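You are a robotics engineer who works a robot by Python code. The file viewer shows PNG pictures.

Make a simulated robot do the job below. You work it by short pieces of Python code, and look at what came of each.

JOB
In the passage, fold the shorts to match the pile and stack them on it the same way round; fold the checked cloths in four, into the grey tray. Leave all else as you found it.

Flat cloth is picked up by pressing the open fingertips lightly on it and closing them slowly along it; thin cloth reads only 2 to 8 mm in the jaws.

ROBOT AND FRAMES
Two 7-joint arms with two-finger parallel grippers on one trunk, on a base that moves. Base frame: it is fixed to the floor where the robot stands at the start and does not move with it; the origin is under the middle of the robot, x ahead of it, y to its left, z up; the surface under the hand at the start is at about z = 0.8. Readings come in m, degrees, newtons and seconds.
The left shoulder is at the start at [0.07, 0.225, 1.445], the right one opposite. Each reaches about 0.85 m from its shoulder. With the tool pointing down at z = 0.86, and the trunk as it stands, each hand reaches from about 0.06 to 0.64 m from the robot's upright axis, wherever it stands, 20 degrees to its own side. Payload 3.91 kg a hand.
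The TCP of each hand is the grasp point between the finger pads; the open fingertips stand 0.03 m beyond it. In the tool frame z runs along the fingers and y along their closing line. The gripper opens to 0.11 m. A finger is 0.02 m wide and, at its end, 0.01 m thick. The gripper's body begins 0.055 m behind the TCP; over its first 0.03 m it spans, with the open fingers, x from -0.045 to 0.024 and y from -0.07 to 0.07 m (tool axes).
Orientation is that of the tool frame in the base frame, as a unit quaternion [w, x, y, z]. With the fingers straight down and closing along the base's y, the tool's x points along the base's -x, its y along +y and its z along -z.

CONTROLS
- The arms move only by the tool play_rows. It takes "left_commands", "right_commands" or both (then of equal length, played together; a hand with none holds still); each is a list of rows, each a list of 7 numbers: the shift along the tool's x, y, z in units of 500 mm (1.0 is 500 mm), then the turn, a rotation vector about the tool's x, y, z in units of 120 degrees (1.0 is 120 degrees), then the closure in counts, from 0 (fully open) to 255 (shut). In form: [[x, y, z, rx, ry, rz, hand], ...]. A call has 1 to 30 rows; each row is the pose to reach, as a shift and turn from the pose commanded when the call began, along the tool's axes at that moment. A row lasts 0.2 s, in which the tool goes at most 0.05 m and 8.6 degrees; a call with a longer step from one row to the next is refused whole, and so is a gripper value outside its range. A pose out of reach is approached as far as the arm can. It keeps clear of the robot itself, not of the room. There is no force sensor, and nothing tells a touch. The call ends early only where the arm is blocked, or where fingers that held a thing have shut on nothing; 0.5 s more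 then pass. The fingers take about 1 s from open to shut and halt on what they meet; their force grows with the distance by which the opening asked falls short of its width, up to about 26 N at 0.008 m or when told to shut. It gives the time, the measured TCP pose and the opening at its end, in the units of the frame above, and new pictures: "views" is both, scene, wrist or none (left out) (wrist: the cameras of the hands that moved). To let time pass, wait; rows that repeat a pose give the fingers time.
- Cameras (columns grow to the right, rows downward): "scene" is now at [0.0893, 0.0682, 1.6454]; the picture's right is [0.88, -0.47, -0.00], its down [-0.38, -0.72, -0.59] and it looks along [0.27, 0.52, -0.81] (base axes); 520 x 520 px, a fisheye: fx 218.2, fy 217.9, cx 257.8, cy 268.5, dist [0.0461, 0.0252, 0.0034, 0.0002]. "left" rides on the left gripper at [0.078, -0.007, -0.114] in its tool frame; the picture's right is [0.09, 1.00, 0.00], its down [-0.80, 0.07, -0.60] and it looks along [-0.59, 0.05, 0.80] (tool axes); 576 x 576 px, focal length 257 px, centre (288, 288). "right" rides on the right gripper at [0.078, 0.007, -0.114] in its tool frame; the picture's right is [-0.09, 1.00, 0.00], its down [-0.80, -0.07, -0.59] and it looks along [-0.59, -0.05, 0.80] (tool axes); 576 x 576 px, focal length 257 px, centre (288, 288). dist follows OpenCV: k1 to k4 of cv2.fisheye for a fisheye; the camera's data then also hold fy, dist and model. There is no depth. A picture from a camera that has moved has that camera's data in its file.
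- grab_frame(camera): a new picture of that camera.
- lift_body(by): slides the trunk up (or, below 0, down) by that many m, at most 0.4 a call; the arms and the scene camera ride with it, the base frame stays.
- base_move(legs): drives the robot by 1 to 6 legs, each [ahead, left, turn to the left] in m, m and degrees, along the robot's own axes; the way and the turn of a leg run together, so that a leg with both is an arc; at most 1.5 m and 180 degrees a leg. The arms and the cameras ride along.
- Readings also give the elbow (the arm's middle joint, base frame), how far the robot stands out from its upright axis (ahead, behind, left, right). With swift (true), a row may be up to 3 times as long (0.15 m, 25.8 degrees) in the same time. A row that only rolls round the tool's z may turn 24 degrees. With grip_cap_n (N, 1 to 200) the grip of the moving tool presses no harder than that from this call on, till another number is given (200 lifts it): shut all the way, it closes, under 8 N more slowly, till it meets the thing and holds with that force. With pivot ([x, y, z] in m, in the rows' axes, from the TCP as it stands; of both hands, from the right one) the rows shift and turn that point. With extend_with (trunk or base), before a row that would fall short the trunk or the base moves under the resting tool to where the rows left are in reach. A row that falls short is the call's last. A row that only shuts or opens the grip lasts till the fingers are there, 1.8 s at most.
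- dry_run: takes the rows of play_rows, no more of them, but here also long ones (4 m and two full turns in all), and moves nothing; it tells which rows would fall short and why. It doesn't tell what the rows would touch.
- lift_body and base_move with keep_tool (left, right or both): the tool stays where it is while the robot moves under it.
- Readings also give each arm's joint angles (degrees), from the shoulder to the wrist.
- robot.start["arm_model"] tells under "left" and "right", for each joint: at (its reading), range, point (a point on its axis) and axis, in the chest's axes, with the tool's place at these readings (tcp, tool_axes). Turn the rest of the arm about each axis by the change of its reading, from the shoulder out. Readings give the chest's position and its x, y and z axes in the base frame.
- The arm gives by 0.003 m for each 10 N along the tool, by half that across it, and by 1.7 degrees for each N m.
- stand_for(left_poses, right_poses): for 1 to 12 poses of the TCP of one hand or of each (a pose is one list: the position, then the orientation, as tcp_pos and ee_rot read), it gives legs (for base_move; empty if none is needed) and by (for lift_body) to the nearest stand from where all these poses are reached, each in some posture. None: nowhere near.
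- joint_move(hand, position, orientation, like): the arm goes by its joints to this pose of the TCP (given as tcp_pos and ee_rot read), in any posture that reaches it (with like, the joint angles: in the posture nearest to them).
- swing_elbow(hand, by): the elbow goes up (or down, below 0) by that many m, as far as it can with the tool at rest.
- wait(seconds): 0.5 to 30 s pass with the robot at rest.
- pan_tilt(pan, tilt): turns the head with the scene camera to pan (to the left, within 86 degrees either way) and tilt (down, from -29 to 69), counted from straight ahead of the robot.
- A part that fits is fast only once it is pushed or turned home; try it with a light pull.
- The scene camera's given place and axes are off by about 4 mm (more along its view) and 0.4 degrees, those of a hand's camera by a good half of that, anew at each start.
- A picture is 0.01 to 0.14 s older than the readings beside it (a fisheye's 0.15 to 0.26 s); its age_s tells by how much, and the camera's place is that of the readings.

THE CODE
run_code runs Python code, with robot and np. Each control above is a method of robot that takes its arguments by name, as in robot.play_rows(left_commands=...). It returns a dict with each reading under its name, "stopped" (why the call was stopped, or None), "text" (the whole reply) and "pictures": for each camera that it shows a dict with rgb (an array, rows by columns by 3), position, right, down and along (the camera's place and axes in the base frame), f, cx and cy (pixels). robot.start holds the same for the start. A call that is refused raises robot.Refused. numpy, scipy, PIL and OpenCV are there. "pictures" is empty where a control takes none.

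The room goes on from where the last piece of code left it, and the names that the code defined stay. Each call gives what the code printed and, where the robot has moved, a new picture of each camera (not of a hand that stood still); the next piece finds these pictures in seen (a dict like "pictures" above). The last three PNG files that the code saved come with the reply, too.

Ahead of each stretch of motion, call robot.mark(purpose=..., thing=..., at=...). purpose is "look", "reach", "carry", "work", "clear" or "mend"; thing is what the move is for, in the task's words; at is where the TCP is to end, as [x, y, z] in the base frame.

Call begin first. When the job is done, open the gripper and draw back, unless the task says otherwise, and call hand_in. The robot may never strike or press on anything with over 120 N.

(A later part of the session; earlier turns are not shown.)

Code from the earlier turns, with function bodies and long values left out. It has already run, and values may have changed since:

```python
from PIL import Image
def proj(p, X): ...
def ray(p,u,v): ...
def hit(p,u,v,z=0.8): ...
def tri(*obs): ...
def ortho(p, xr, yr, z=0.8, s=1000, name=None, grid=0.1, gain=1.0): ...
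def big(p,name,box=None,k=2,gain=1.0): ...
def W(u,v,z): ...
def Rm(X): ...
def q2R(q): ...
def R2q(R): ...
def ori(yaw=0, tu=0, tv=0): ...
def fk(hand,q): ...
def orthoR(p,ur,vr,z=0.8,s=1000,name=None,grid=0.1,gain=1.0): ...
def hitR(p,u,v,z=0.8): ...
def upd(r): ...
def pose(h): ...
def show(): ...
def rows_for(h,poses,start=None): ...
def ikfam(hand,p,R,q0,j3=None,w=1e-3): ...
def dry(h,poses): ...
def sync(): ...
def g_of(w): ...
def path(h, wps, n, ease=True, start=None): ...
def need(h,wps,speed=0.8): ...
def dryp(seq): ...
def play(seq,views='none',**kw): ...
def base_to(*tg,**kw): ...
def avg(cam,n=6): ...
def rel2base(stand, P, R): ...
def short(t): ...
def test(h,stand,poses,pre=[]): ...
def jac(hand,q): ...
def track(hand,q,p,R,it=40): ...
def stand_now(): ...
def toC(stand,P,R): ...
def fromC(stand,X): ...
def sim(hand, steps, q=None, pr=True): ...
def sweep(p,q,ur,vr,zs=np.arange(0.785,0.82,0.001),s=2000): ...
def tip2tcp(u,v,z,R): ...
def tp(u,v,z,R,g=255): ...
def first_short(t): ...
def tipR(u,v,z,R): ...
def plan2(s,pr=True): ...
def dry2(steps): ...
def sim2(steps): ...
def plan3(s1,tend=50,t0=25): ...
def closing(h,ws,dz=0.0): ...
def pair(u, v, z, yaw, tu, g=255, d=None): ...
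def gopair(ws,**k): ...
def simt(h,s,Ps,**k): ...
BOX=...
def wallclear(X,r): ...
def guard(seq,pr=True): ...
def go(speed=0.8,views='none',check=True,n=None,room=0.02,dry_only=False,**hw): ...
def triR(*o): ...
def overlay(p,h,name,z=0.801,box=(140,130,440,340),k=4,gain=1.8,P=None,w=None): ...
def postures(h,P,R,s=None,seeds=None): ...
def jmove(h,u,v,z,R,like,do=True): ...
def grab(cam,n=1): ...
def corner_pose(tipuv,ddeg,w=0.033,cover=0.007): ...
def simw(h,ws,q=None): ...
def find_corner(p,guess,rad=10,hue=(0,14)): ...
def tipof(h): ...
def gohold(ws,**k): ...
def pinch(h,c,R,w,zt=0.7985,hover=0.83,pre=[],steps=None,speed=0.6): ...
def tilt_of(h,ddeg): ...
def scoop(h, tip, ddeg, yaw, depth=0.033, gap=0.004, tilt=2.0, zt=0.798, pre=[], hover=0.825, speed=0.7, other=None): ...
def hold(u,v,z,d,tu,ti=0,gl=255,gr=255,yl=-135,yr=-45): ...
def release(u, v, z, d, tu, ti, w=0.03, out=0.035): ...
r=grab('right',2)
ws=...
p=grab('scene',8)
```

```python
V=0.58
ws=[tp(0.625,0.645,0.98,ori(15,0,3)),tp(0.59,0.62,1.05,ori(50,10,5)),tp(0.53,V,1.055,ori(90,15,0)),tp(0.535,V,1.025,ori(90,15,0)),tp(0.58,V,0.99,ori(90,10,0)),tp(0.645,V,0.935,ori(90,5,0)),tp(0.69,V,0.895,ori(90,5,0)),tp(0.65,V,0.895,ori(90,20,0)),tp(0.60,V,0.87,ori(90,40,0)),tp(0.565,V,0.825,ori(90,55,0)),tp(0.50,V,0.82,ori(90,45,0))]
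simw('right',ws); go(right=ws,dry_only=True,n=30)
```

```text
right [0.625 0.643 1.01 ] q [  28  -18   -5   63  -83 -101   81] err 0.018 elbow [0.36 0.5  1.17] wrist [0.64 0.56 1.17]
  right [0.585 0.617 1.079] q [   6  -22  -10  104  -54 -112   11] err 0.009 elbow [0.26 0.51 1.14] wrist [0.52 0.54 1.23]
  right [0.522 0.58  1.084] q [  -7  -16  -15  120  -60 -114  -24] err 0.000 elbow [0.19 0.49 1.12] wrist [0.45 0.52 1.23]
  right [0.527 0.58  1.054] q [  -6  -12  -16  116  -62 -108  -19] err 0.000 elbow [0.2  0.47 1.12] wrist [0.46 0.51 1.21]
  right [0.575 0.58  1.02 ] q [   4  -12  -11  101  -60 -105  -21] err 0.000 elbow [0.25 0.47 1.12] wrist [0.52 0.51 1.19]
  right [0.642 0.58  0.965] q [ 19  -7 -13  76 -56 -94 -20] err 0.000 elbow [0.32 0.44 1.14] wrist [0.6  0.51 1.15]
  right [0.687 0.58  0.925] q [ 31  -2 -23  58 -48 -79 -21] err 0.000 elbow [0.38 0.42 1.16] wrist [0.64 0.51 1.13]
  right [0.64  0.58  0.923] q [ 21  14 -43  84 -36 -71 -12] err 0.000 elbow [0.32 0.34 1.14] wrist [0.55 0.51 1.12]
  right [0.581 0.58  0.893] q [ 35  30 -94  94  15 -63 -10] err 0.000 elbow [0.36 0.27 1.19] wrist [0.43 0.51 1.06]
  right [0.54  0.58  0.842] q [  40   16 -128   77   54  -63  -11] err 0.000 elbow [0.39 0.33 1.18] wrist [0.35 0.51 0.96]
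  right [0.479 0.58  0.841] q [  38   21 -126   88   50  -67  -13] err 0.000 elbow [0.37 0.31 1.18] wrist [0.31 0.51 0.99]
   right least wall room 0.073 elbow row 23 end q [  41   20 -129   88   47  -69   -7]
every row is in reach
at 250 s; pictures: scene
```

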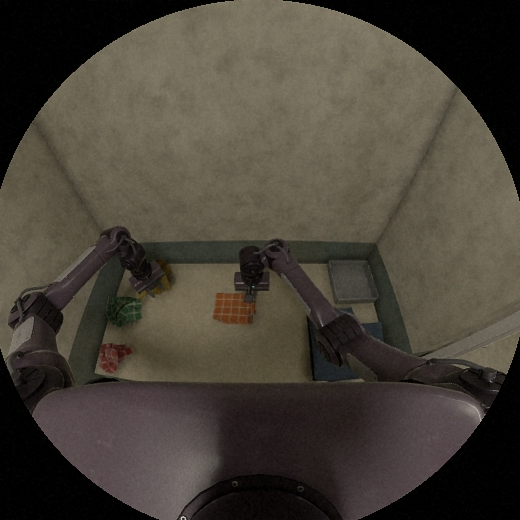

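```python
V=0.565
robot.mark(purpose='work',thing='orange checked cloth',at=list(W(0.53,V,1.08)))
ws=[tp(0.625,0.64,0.98,ori(12,8,10)),tp(0.595,0.62,1.045,ori(45,18,12)),tp(0.54,V,1.055,ori(90,22,0))]
go(right=ws,speed=0.55)
show()
r=grab('right',2); big(r,'b.png',(100,0,476,340),3.2,1.7)
p=grab('scene',6); big(p,'a.png',(225,265,335,355),9,1.6)
```

```text
left room [0.6294 1.0001 0.9602] z [ 0.  0. -1.] x [0.71 0.71 0.  ] open 0.0352 elbow [0.36 1.08 1.29] [48.7, 54.2, -61.3, 74.3, -76.7, -20.2, -32.9]
right room [0.5284 0.5642 1.0839] z [ 0.37  0.   -0.93] x [-0. -1. -0.] open 0.0039 elbow [0.49 0.31 1.45] [100.1, 21.5, -115.4, 124.1, -70.5, -25.7, 100.4]
base [0.137 0.627] -0.2 chest z 1.408 out [0.56, 0.26, 0.53, 0.39] stopped None t 257.8
at 259 s; pictures: scene, right, b.png, a.png
```

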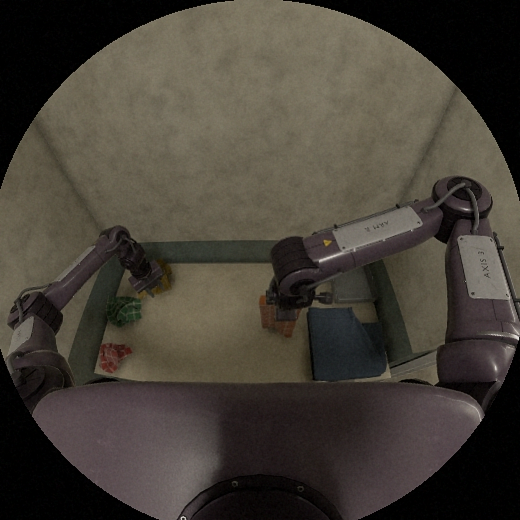

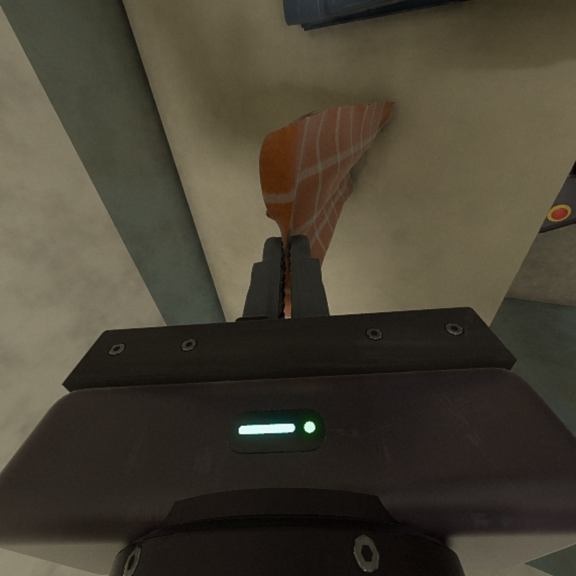

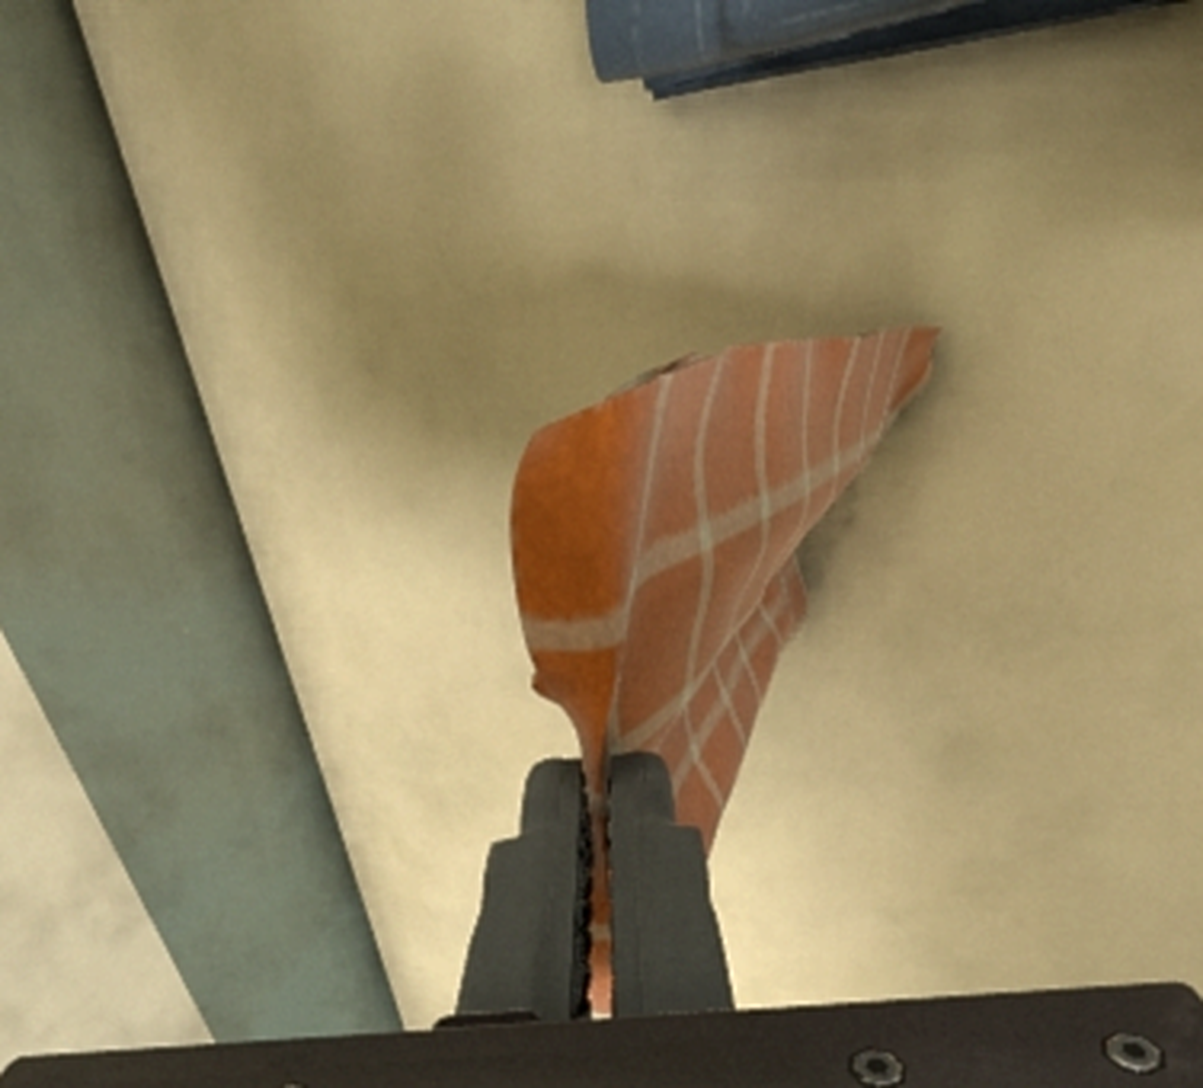

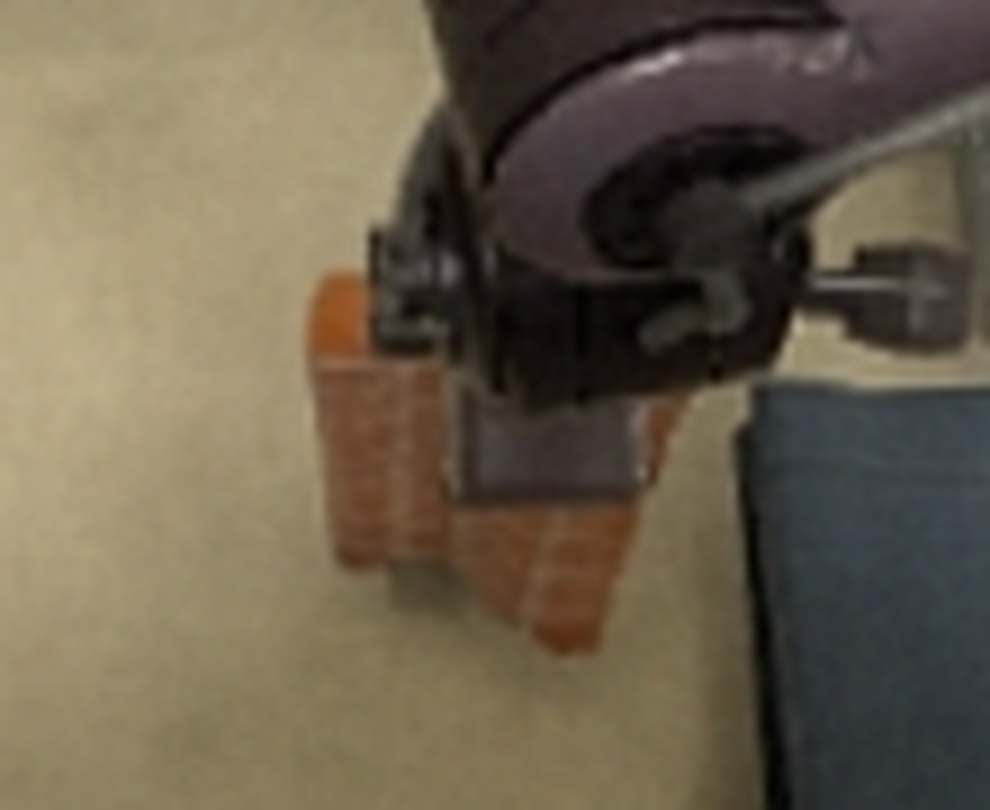

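```python
ws=[tp(0.55,V,1.03,ori(90,22,0)),tp(0.605,V,0.995,ori(90,20,0)),tp(0.67,V,0.94,ori(90,20,0)),tp(0.73,V,0.885,ori(90,20,0))]
w2=[tp(0.68,V,0.89,ori(90,28,0)),tp(0.63,V,0.87,ori(90,42,0)),tp(0.595,V,0.825,ori(90,55,0)),tp(0.53,V,0.82,ori(90,45,0))]
simw('right',ws+w2); go(right=ws+w2,dry_only=True,n=30)
go(right=ws,speed=0.45)
show()
r=grab('right',2); big(r,'b.png',(100,0,576,340),2.8,1.7)
p=grab('scene',6); orthoR(p,(0.45,0.85),(0.4,0.8),0.803,2400,'a.png',0.05,1.5)
```

```text
right [0.539 0.565 1.058] q [  97   20 -118  119  -67  -28   96] err 0.000 elbow [0.49 0.31 1.44] wrist [0.48 0.57 1.31]
  right [0.595 0.565 1.023] q [  93   20 -120  105  -59  -24   83] err 0.000 elbow [0.49 0.31 1.42] wrist [0.53 0.56 1.28]
  right [0.66  0.565 0.968] q [  87   15 -123   86  -50  -19   70] err 0.000 elbow [0.5  0.34 1.38] wrist [0.59 0.56 1.22]
  right [0.72  0.565 0.913] q [  79    7 -126   62  -42  -11   60] err 0.000 elbow [0.5  0.38 1.34] wrist [0.64 0.56 1.17]
  right [0.666 0.565 0.916] q [  80   12 -128   81  -39  -30   67] err 0.000 elbow [0.5  0.35 1.35] wrist [0.58 0.55 1.16]
  right [0.61  0.565 0.892] q [  76   11 -137   90  -28  -54   71] err 0.000 elbow [0.49 0.36 1.32] wrist [0.5  0.54 1.11]
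  right [0.57  0.565 0.842] q [  61    8 -146   81    8  -71   47] err 0.000 elbow [0.46 0.37 1.25] wrist [0.43 0.52 1.01]
  right [0.509 0.565 0.841] q [  60   14 -140   91    3  -71   45] err 0.000 elbow [0.45 0.34 1.25] wrist [0.39 0.51 1.03]
   right least wall room 0.102 hand row 14 end q [  61   13 -141   92   -2  -71   51]
every row is in reach
left room [0.6296 0.9999 0.9604] z [ 0.  0. -1.] x [0.71 0.71 0.  ] open 0.0352 elbow [0.36 1.08 1.29] [48.5, 54.3, -61.3, 74.4, -76.5, -20.3, -32.9]
right room [0.72   0.5643 0.9138] z [ 0.34 -0.   -0.94] x [ 0. -1.  0.] open 0.0039 elbow [0.5  0.38 1.34] [79.0, 7.7, -125.4, 63.7, -42.2, -12.7, 60.4]
base [0.137 0.627] -0.2 chest z 1.4095 out [0.62, 0.26, 0.53, 0.33] stopped None t 262.2
at 262 s; pictures: scene, right, b.png, a.png
```

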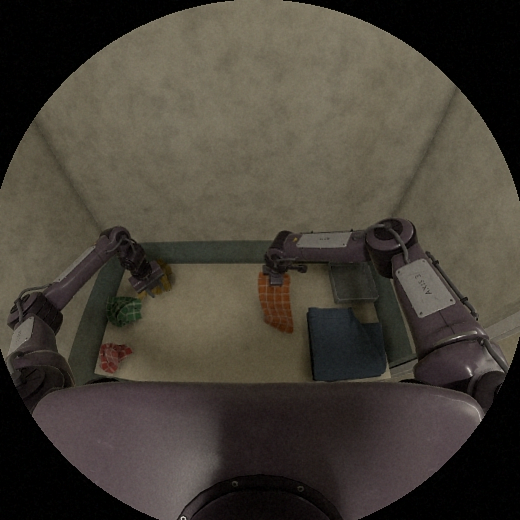

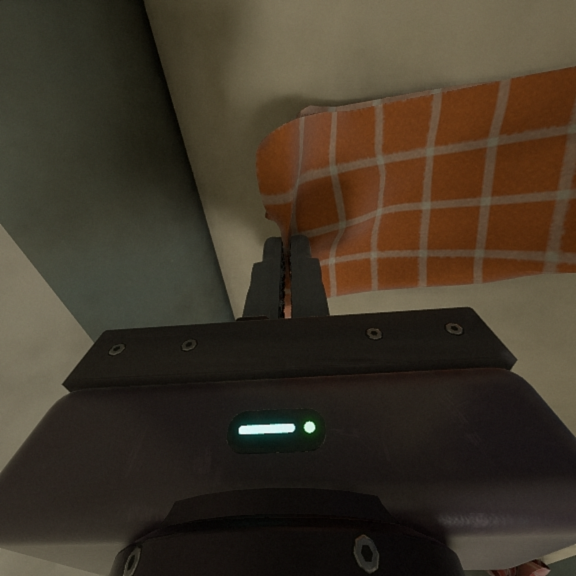

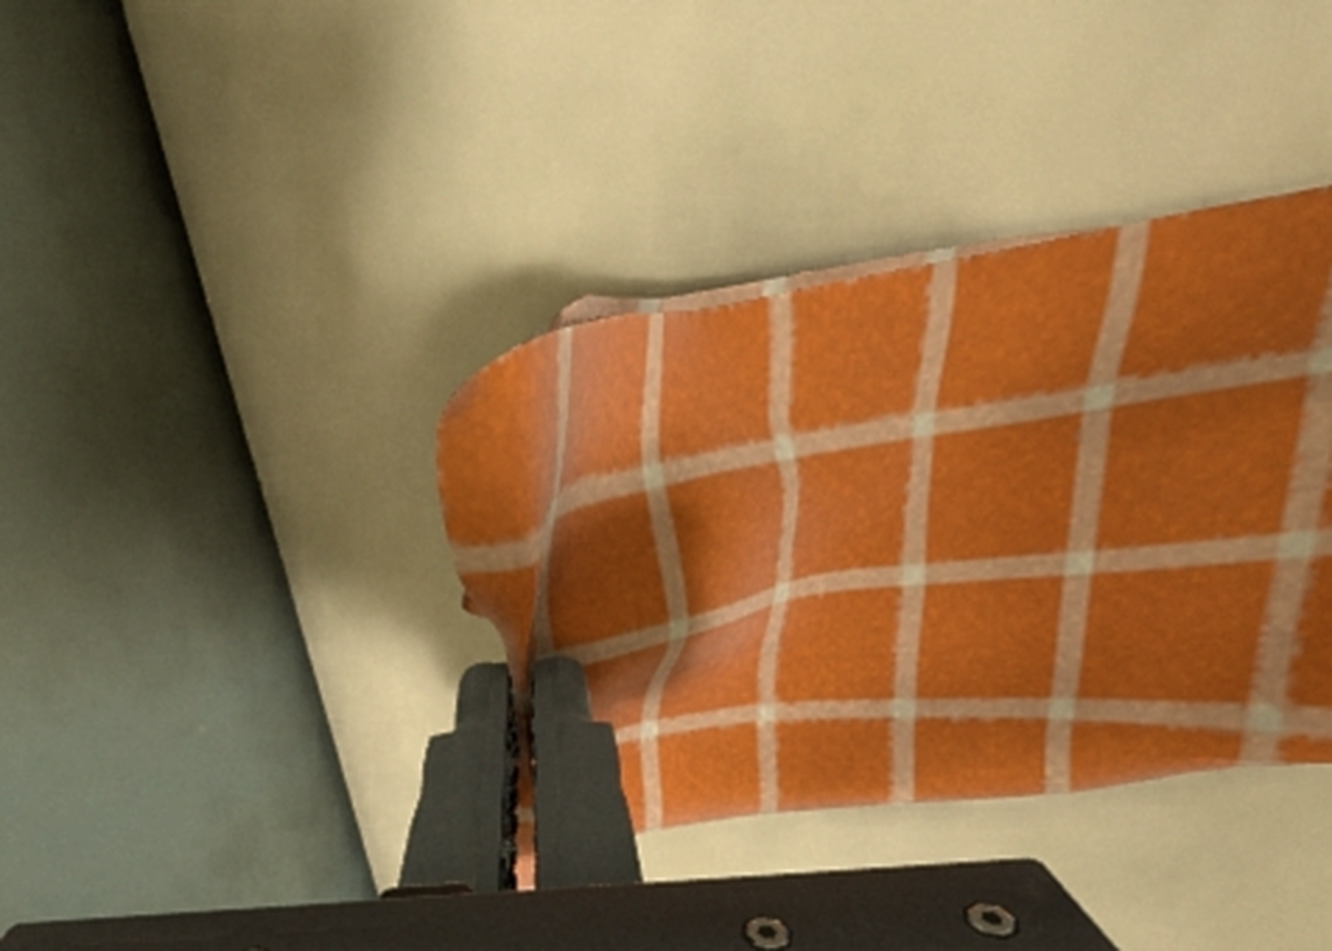

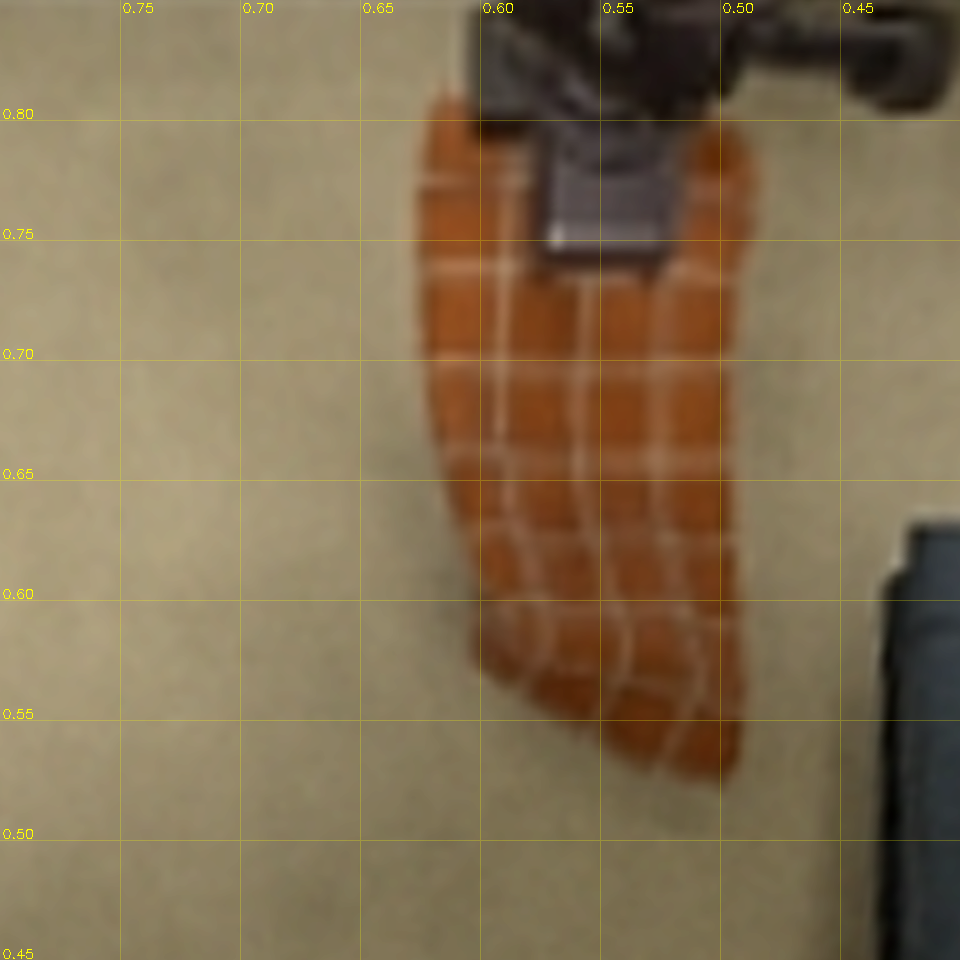

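```python
robot.mark(purpose='mend',thing='orange checked cloth',at=list(W(0.775,V,0.92)))
up=[tp(0.65,V,0.97,ori(90,20,0)),tp(0.56,V,1.04,ori(90,18,0)),tp(0.49,V,1.052,ori(90,15,0))]
ws=[tp(0.52,V,1.04,ori(90,16,0)),tp(0.58,V,1.03,ori(90,18,0)),tp(0.645,V,1.012,ori(90,20,0)),tp(0.705,V,0.98,ori(90,22,0))]
w2=[tp(0.755,V,0.935,ori(90,25,0)),tp(0.785,V,0.89,ori(90,25,0))]
simw('right',up+ws+w2); go(right=up+ws+w2,dry_only=True,n=30)
go(right=up,speed=0.6)
r0=grab('right'); p0=grab('scene',3)
go(right=ws,speed=0.45)
show()
r=grab('right',2); p=grab('scene',4)
Image.fromarray(np.clip(np.hstack([r0['rgb'][40:330,180:576],r['rgb'][40:330,180:576]])*1.7,0,255).astype(np.uint8)).resize((1584,580),Image.LANCZOS).save('b.png')
Image.fromarray(np.clip(np.hstack([p0['rgb'][255:365,235:325],p['rgb'][255:365,235:325]])*1.6,0,255).astype(np.uint8)).resize((1440,880),Image.LANCZOS).save('a.png')
```

```text
right [0.64  0.565 0.998] q [  90   18 -121   93  -54  -21   74] err 0.000 elbow [0.5  0.32 1.4 ] wrist [0.58 0.56 1.25]
  right [0.551 0.565 1.069] q [  97   22 -115  116  -68  -21   92] err 0.000 elbow [0.49 0.3  1.44] wrist [0.5  0.57 1.33]
  right [0.482 0.565 1.081] q [  98   21 -113  127  -73  -20  104] err 0.000 elbow [0.49 0.31 1.44] wrist [0.44 0.57 1.34]
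  right [0.512 0.565 1.069] q [  97   22 -114  122  -70  -21   98] err 0.000 elbow [0.49 0.31 1.44] wrist [0.47 0.57 1.33]
  right [0.571 0.565 1.059] q [  96   22 -115  112  -66  -21   87] err 0.000 elbow [0.49 0.3  1.43] wrist [0.52 0.56 1.32]
  right [0.635 0.565 1.04 ] q [  94   20 -117   99  -60  -19   77] err 0.000 elbow [0.49 0.31 1.42] wrist [0.57 0.56 1.3 ]
  right [0.694 0.565 1.008] q [  90   16 -120   84  -53  -17   68] err 0.000 elbow [0.5  0.33 1.4 ] wrist [0.62 0.56 1.26]
  right [0.742 0.565 0.962] q [  83   10 -123   68  -44  -16   60] err 0.000 elbow [0.5  0.36 1.37] wrist [0.65 0.55 1.21]
  right [0.772 0.565 0.917] q [  76    3 -125   49  -39  -10   55] err 0.000 elbow [0.5  0.4  1.33] wrist [0.67 0.56 1.16]
   right least wall room 0.048 hand row 29 end q [  76    3 -125   49  -39  -10   55]
every row is in reach
left room [0.6295 0.9999 0.9603] z [ 0.  0. -1.] x [0.71 0.71 0.  ] open 0.0352 elbow [0.36 1.08 1.29] [48.4, 54.2, -61.4, 74.2, -76.3, -20.3, -33.1]
right room [0.6938 0.5645 1.0087] z [ 0.37 -0.   -0.93] x [-0. -1.  0.] open 0.0039 elbow [0.5  0.34 1.41] [91.5, 15.4, -121.9, 85.4, -51.2, -17.0, 69.6]
base [0.137 0.627] -0.2 chest z 1.4108 out [0.59, 0.26, 0.53, 0.36] stopped None t 269.6
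at 270 s; pictures: scene, right, b.png, a.png
```

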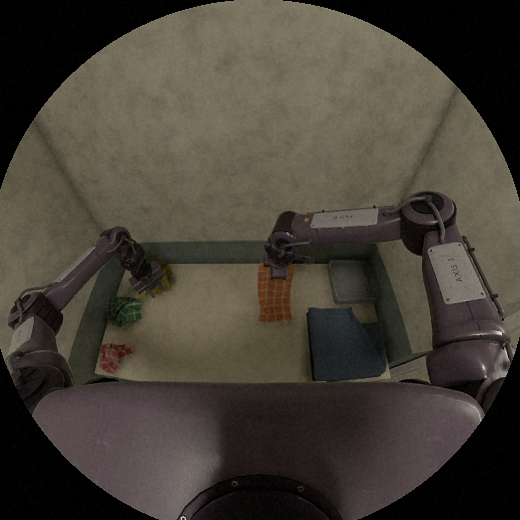

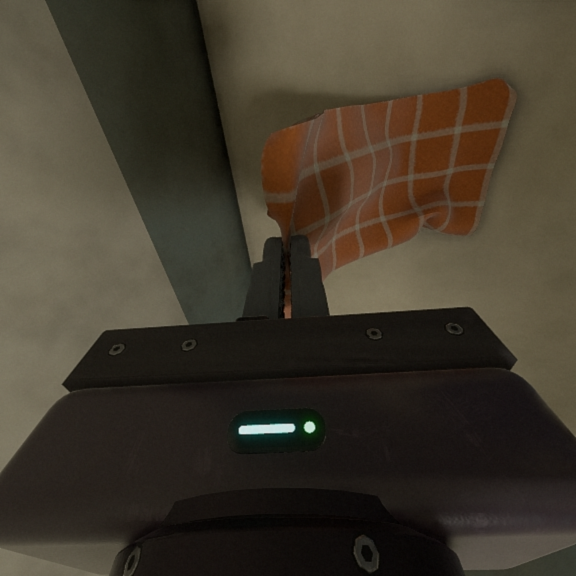

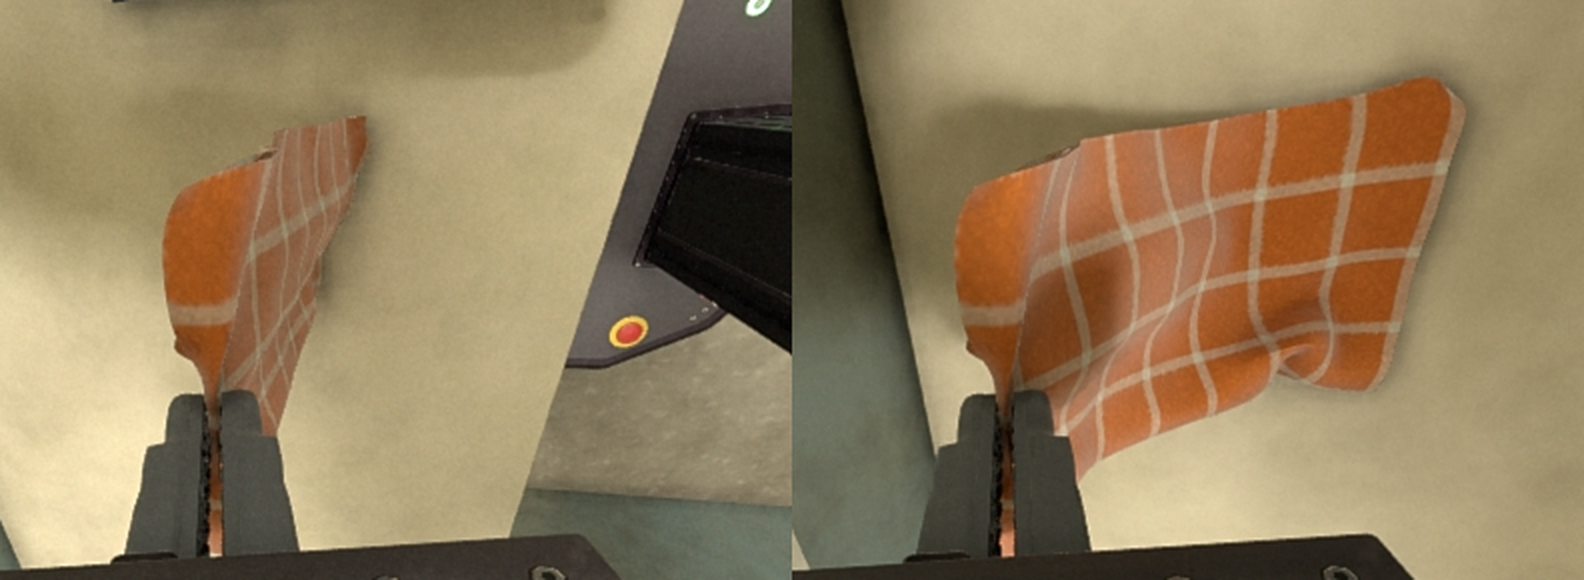

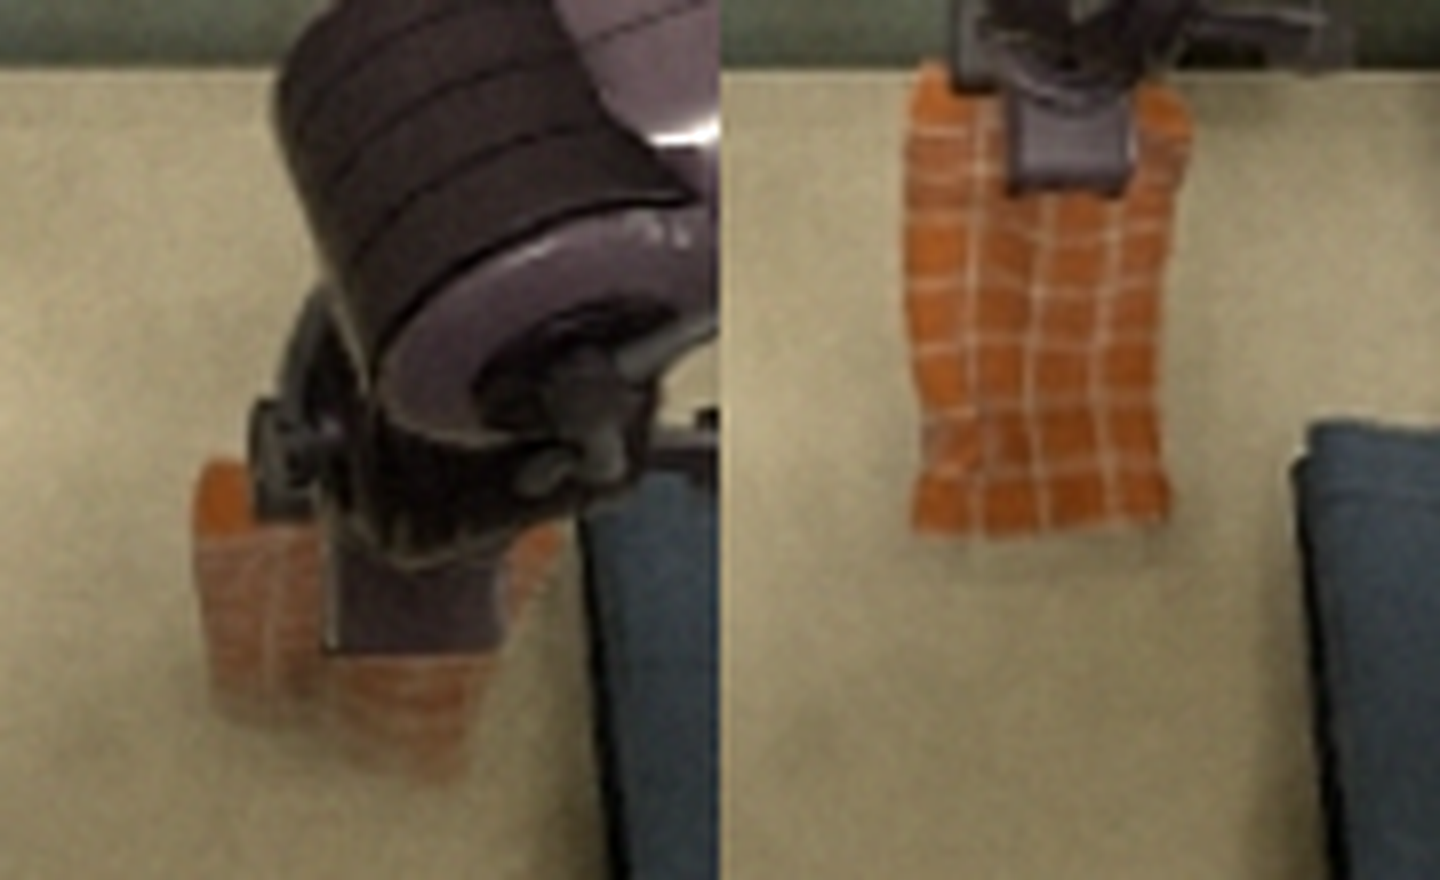

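```python
robot.mark(purpose='work',thing='orange checked cloth',at=list(W(0.775,V,0.92)))
go(right=w2,speed=0.45)
show()
r=grab('right',2); big(r,'b.png',(100,0,576,340),2.8,1.7)
p=grab('scene',6); orthoR(p,(0.48,0.86),(0.4,0.8),0.803,2400,'a.png',0.02,1.5)
```

```text
left room [0.6296 1.0001 0.9604] z [ 0.  0. -1.] x [0.71 0.71 0.  ] open 0.0352 elbow [0.36 1.08 1.29] [48.5, 54.3, -61.3, 74.4, -76.5, -20.3, -32.9]
right room [0.7723 0.5651 0.9182] z [ 0.42  0.   -0.91] x [-0. -1. -0.] open 0.0039 elbow [0.49 0.39 1.33] [76.4, 4.2, -124.1, 51.8, -38.9, -11.3, 54.4]
base [0.137 0.627] -0.2 chest z 1.4096 out [0.66, 0.26, 0.53, 0.31] stopped None t 271.8
at 272 s; pictures: scene, right, b.png, a.png
```

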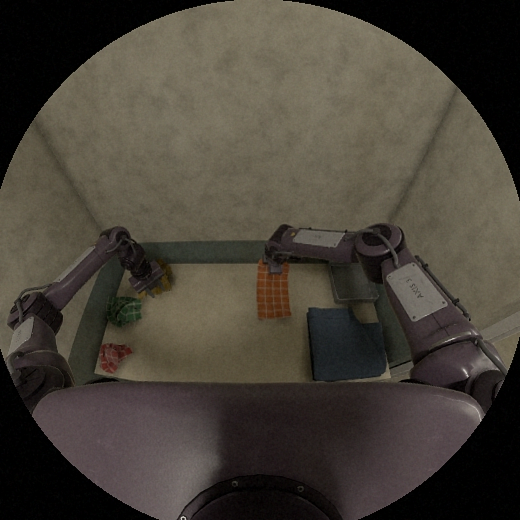

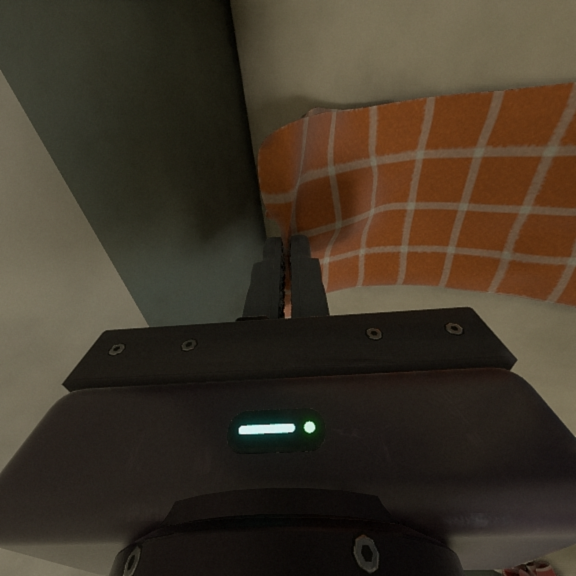

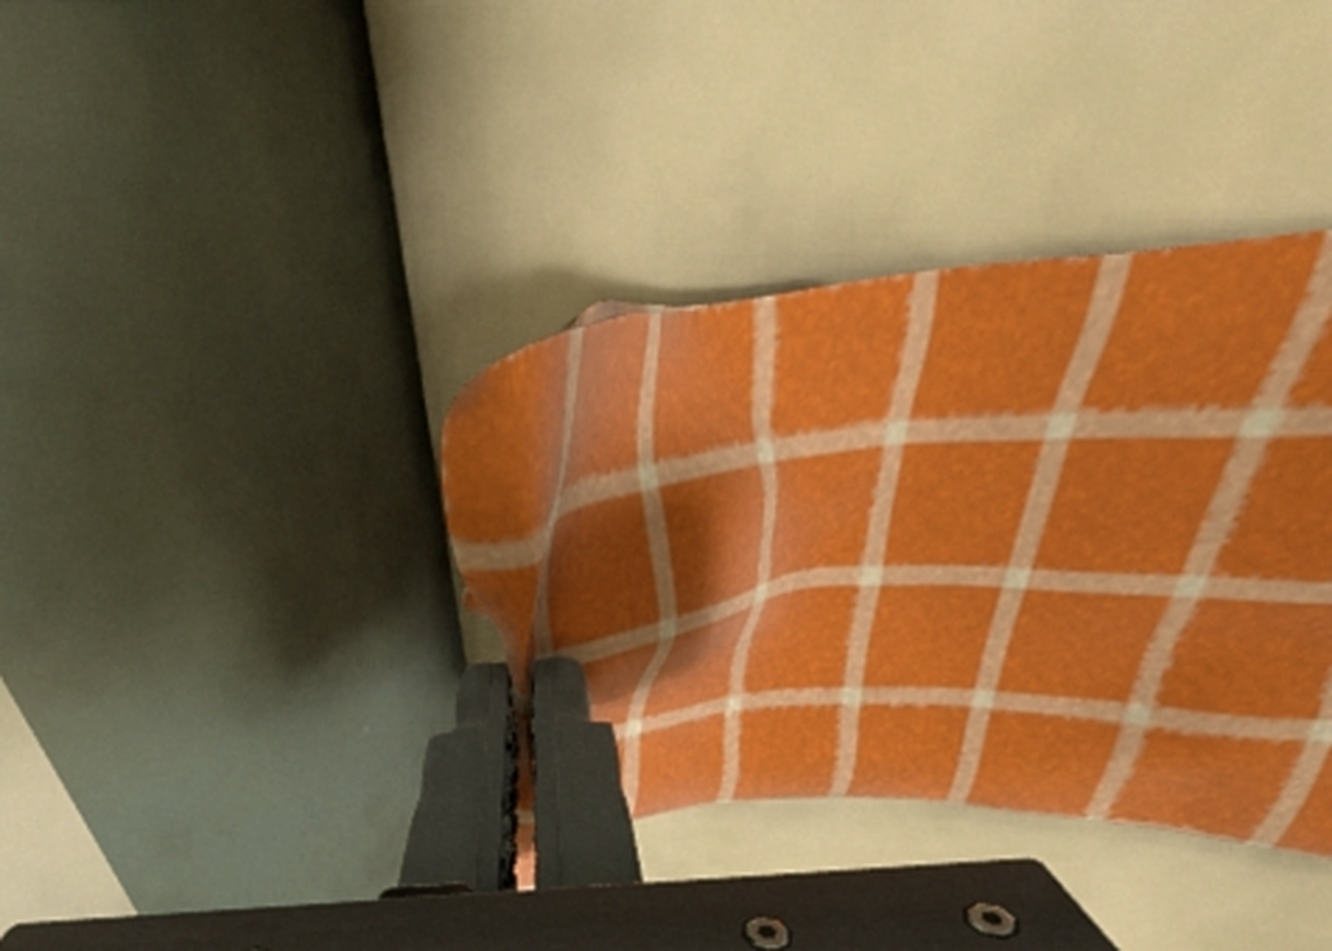

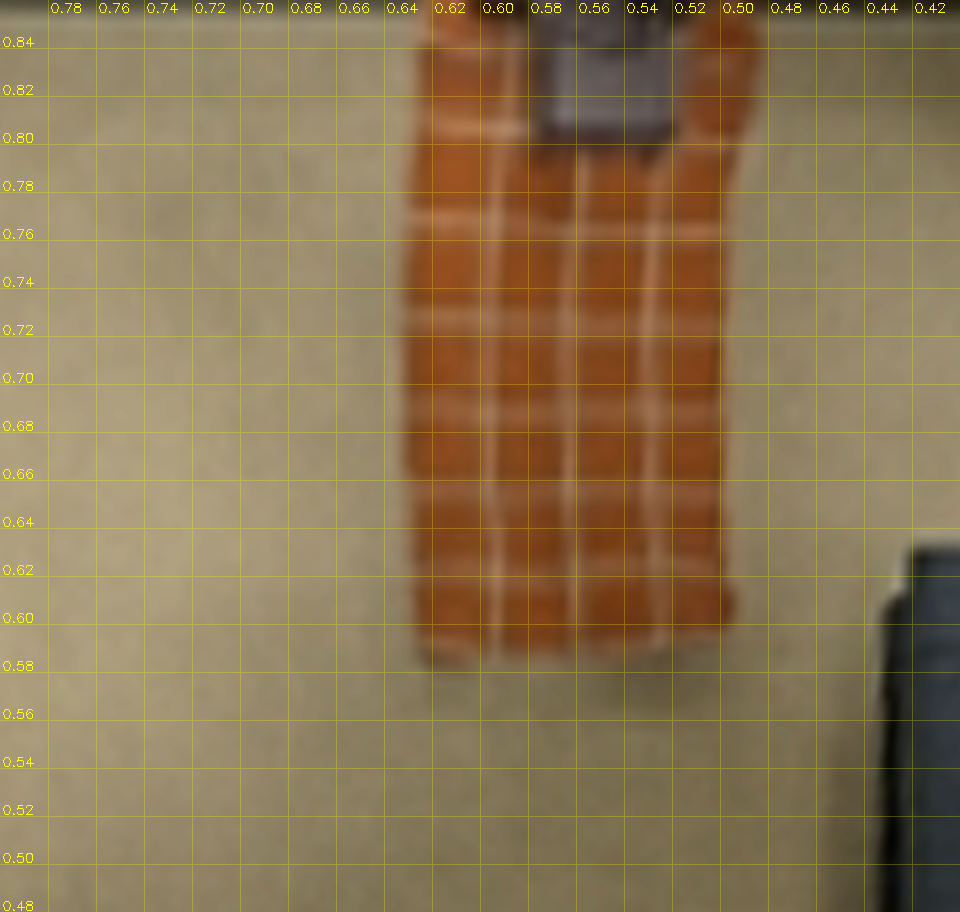

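```python
V=0.564
robot.mark(purpose='work',thing='orange checked cloth',at=list(W(0.592,V,0.843)))
ws=[tp(0.735,V,0.895,ori(90,30,0)),tp(0.68,V,0.886,ori(90,42,0)),tp(0.64,V,0.857,ori(90,52,0)),tp(0.617,V,0.826,ori(90,55,0))]
simw('right',ws)
go(right=ws,speed=0.45)
show()
r=grab('right',2); big(r,'b.png',(60,0,576,340),2.6,1.7)
p=grab('scene',6); orthoR(p,(0.48,0.86),(0.4,0.8),0.803,2400,'a.png',0.02,1.5)
```

```text
right [0.72  0.564 0.921] q [  78   11 -125   70  -37  -26   60] err 0.000 elbow [0.5  0.36 1.34] wrist [0.62 0.55 1.16]
  right [0.66  0.564 0.908] q [  77   13 -133   85  -27  -48   64] err 0.000 elbow [0.49 0.35 1.33] wrist [0.54 0.54 1.12]
  right [0.616 0.564 0.875] q [  71    7 -143   84  -14  -64   66] err 0.000 elbow [0.48 0.37 1.3 ] wrist [0.48 0.54 1.06]
  right [0.592 0.564 0.843] q [  62    8 -144   79    6  -68   48] err 0.000 elbow [0.46 0.37 1.26] wrist [0.44 0.52 1.01]
left room [0.6295 0.9999 0.9604] z [ 0.  0. -1.] x [0.71 0.71 0.  ] open 0.0352 elbow [0.36 1.08 1.29] [48.6, 54.1, -61.4, 74.1, -76.5, -20.3, -33.0]
right room [0.5921 0.563  0.8439] z [ 0.82 -0.   -0.58] x [ 0. -1.  0.] open 0.0039 elbow [0.47 0.38 1.26] [64.2, 5.9, -147.1, 79.8, 0.5, -68.8, 56.0]
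base [0.137 0.627] -0.2 chest z 1.4096 out [0.56, 0.26, 0.53, 0.32] stopped None t 275.1
at 275 s; pictures: scene, right, b.png, a.png
```

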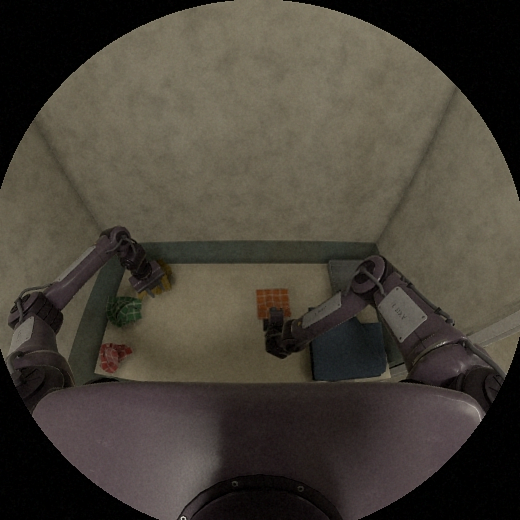

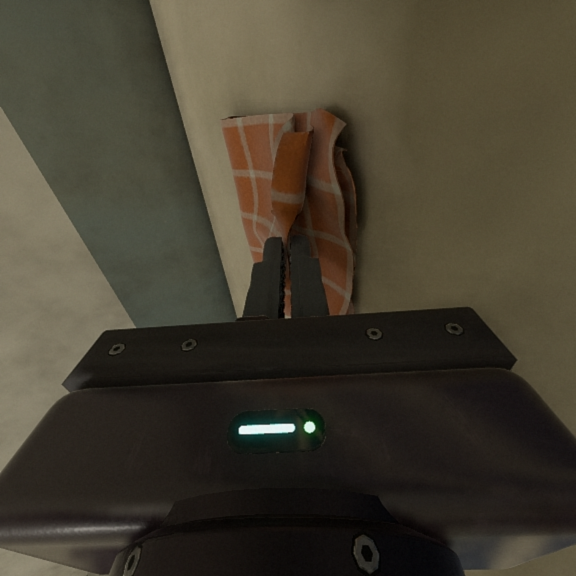

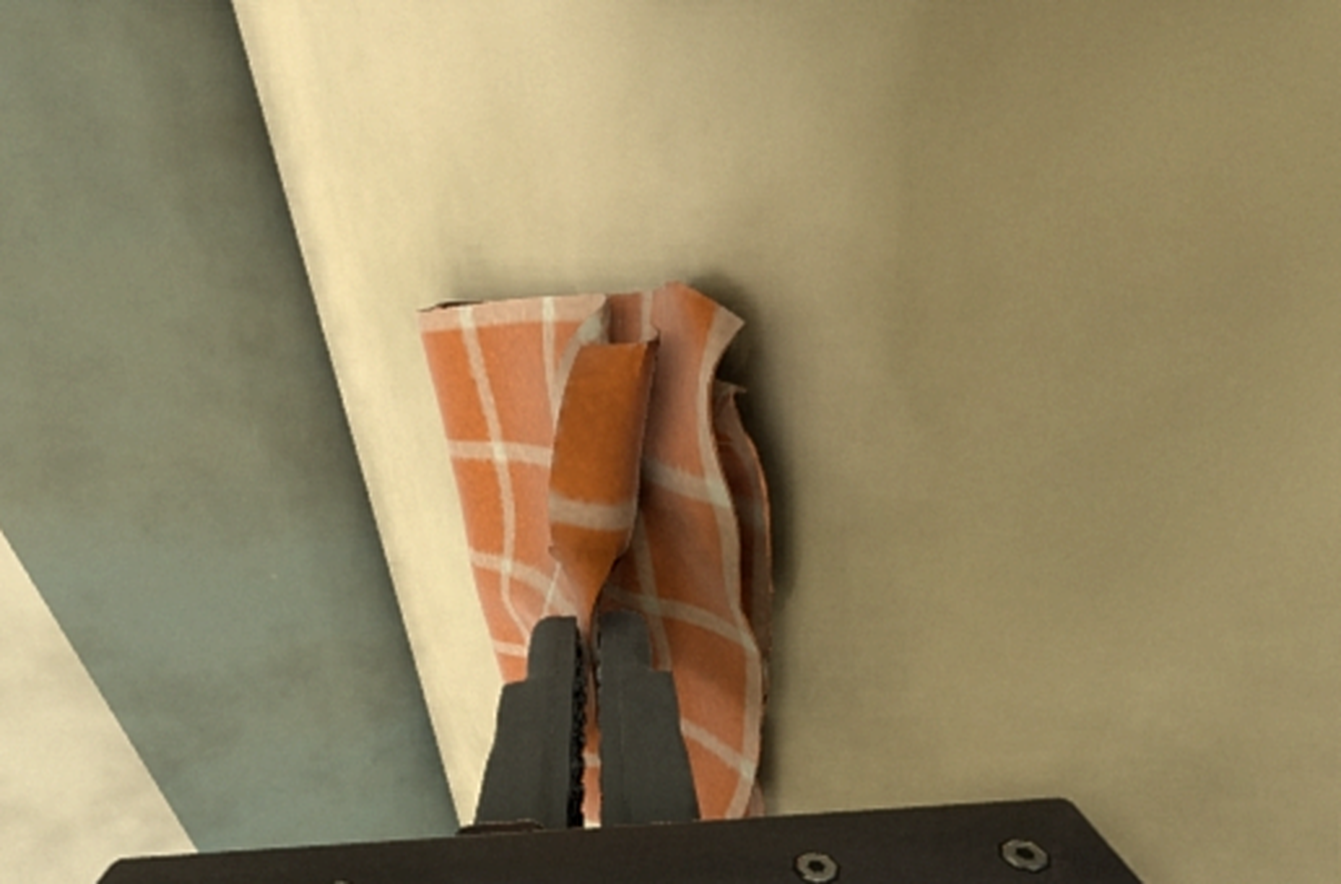

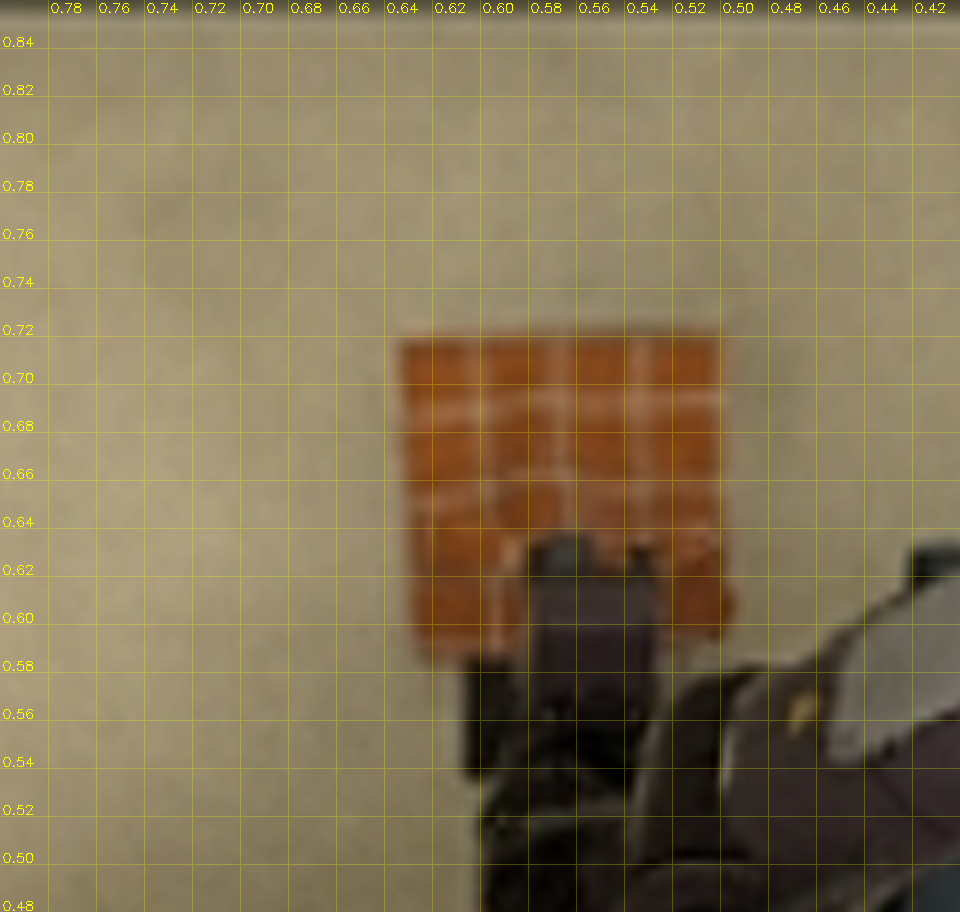

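```python
for z in (0.803,0.81,0.82): print(z,hitR(r,346.5,150,z).round(3),hitR(r,346,124,z).round(3),hitR(r,356,195,z).round(3))
robot.mark(purpose='clear',thing='orange checked cloth',at=list(W(0.55,V,0.88)))
R=ori(90,55,0); n=np.array([np.cos(np.radians(55)),np.sin(np.radians(55))])
rows=[]
for w in (0.012,0.013,0.013): rows.append(tp(0.617+n[0]*(w-0.004)/2,V,0.826+n[1]*(w-0.004)/2,R,g_of(w)))
for u,z,t in ((0.61,0.828,53),(0.598,0.825,50),(0.585,0.822,46),(0.572,0.822,42),(0.562,0.83,36),(0.56,0.845,29)): rows.append(tp(u,V,z,ori(90,t,0),g_of(0.013)))
print(short(dryp({'right':rows}))); play({'right':rows})
show()
r=grab('right',2); big(r,'b.png',(0,0,476,340),2.8,1.7)
p=grab('scene',6); orthoR(p,(0.48,0.8),(0.4,0.75),0.805,2800,'a.png',0.02,1.5)
```

```text
0.803 [0.593 0.509 0.803] [0.594 0.499 0.803] [0.585 0.529 0.803]
0.81 [0.586 0.508 0.81 ] [0.587 0.498 0.81 ] [0.579 0.526 0.81 ]
0.82 [0.577 0.505 0.82 ] [0.578 0.497 0.82 ] [0.57  0.522 0.82 ]
every row is in reach
left room [0.6297 1.     0.9603] z [ 0.  0. -1.] x [0.71 0.71 0.  ] open 0.0352 elbow [0.36 1.08 1.29] [48.6, 54.1, -61.4, 74.0, -76.5, -20.2, -33.1]
right room [0.5448 0.5637 0.8722] z [ 0.49  0.   -0.87] x [ 0. -1. -0.] open 0.0128 elbow [0.45 0.29 1.27] [61.4, 24.2, -118.2, 95.0, -31.6, -54.8, 53.4]
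base [0.137 0.627] -0.2 chest z 1.4096 out [0.56, 0.26, 0.53, 0.41] stopped None t 277.6
at 278 s; pictures: scene, right, b.png, a.png
```

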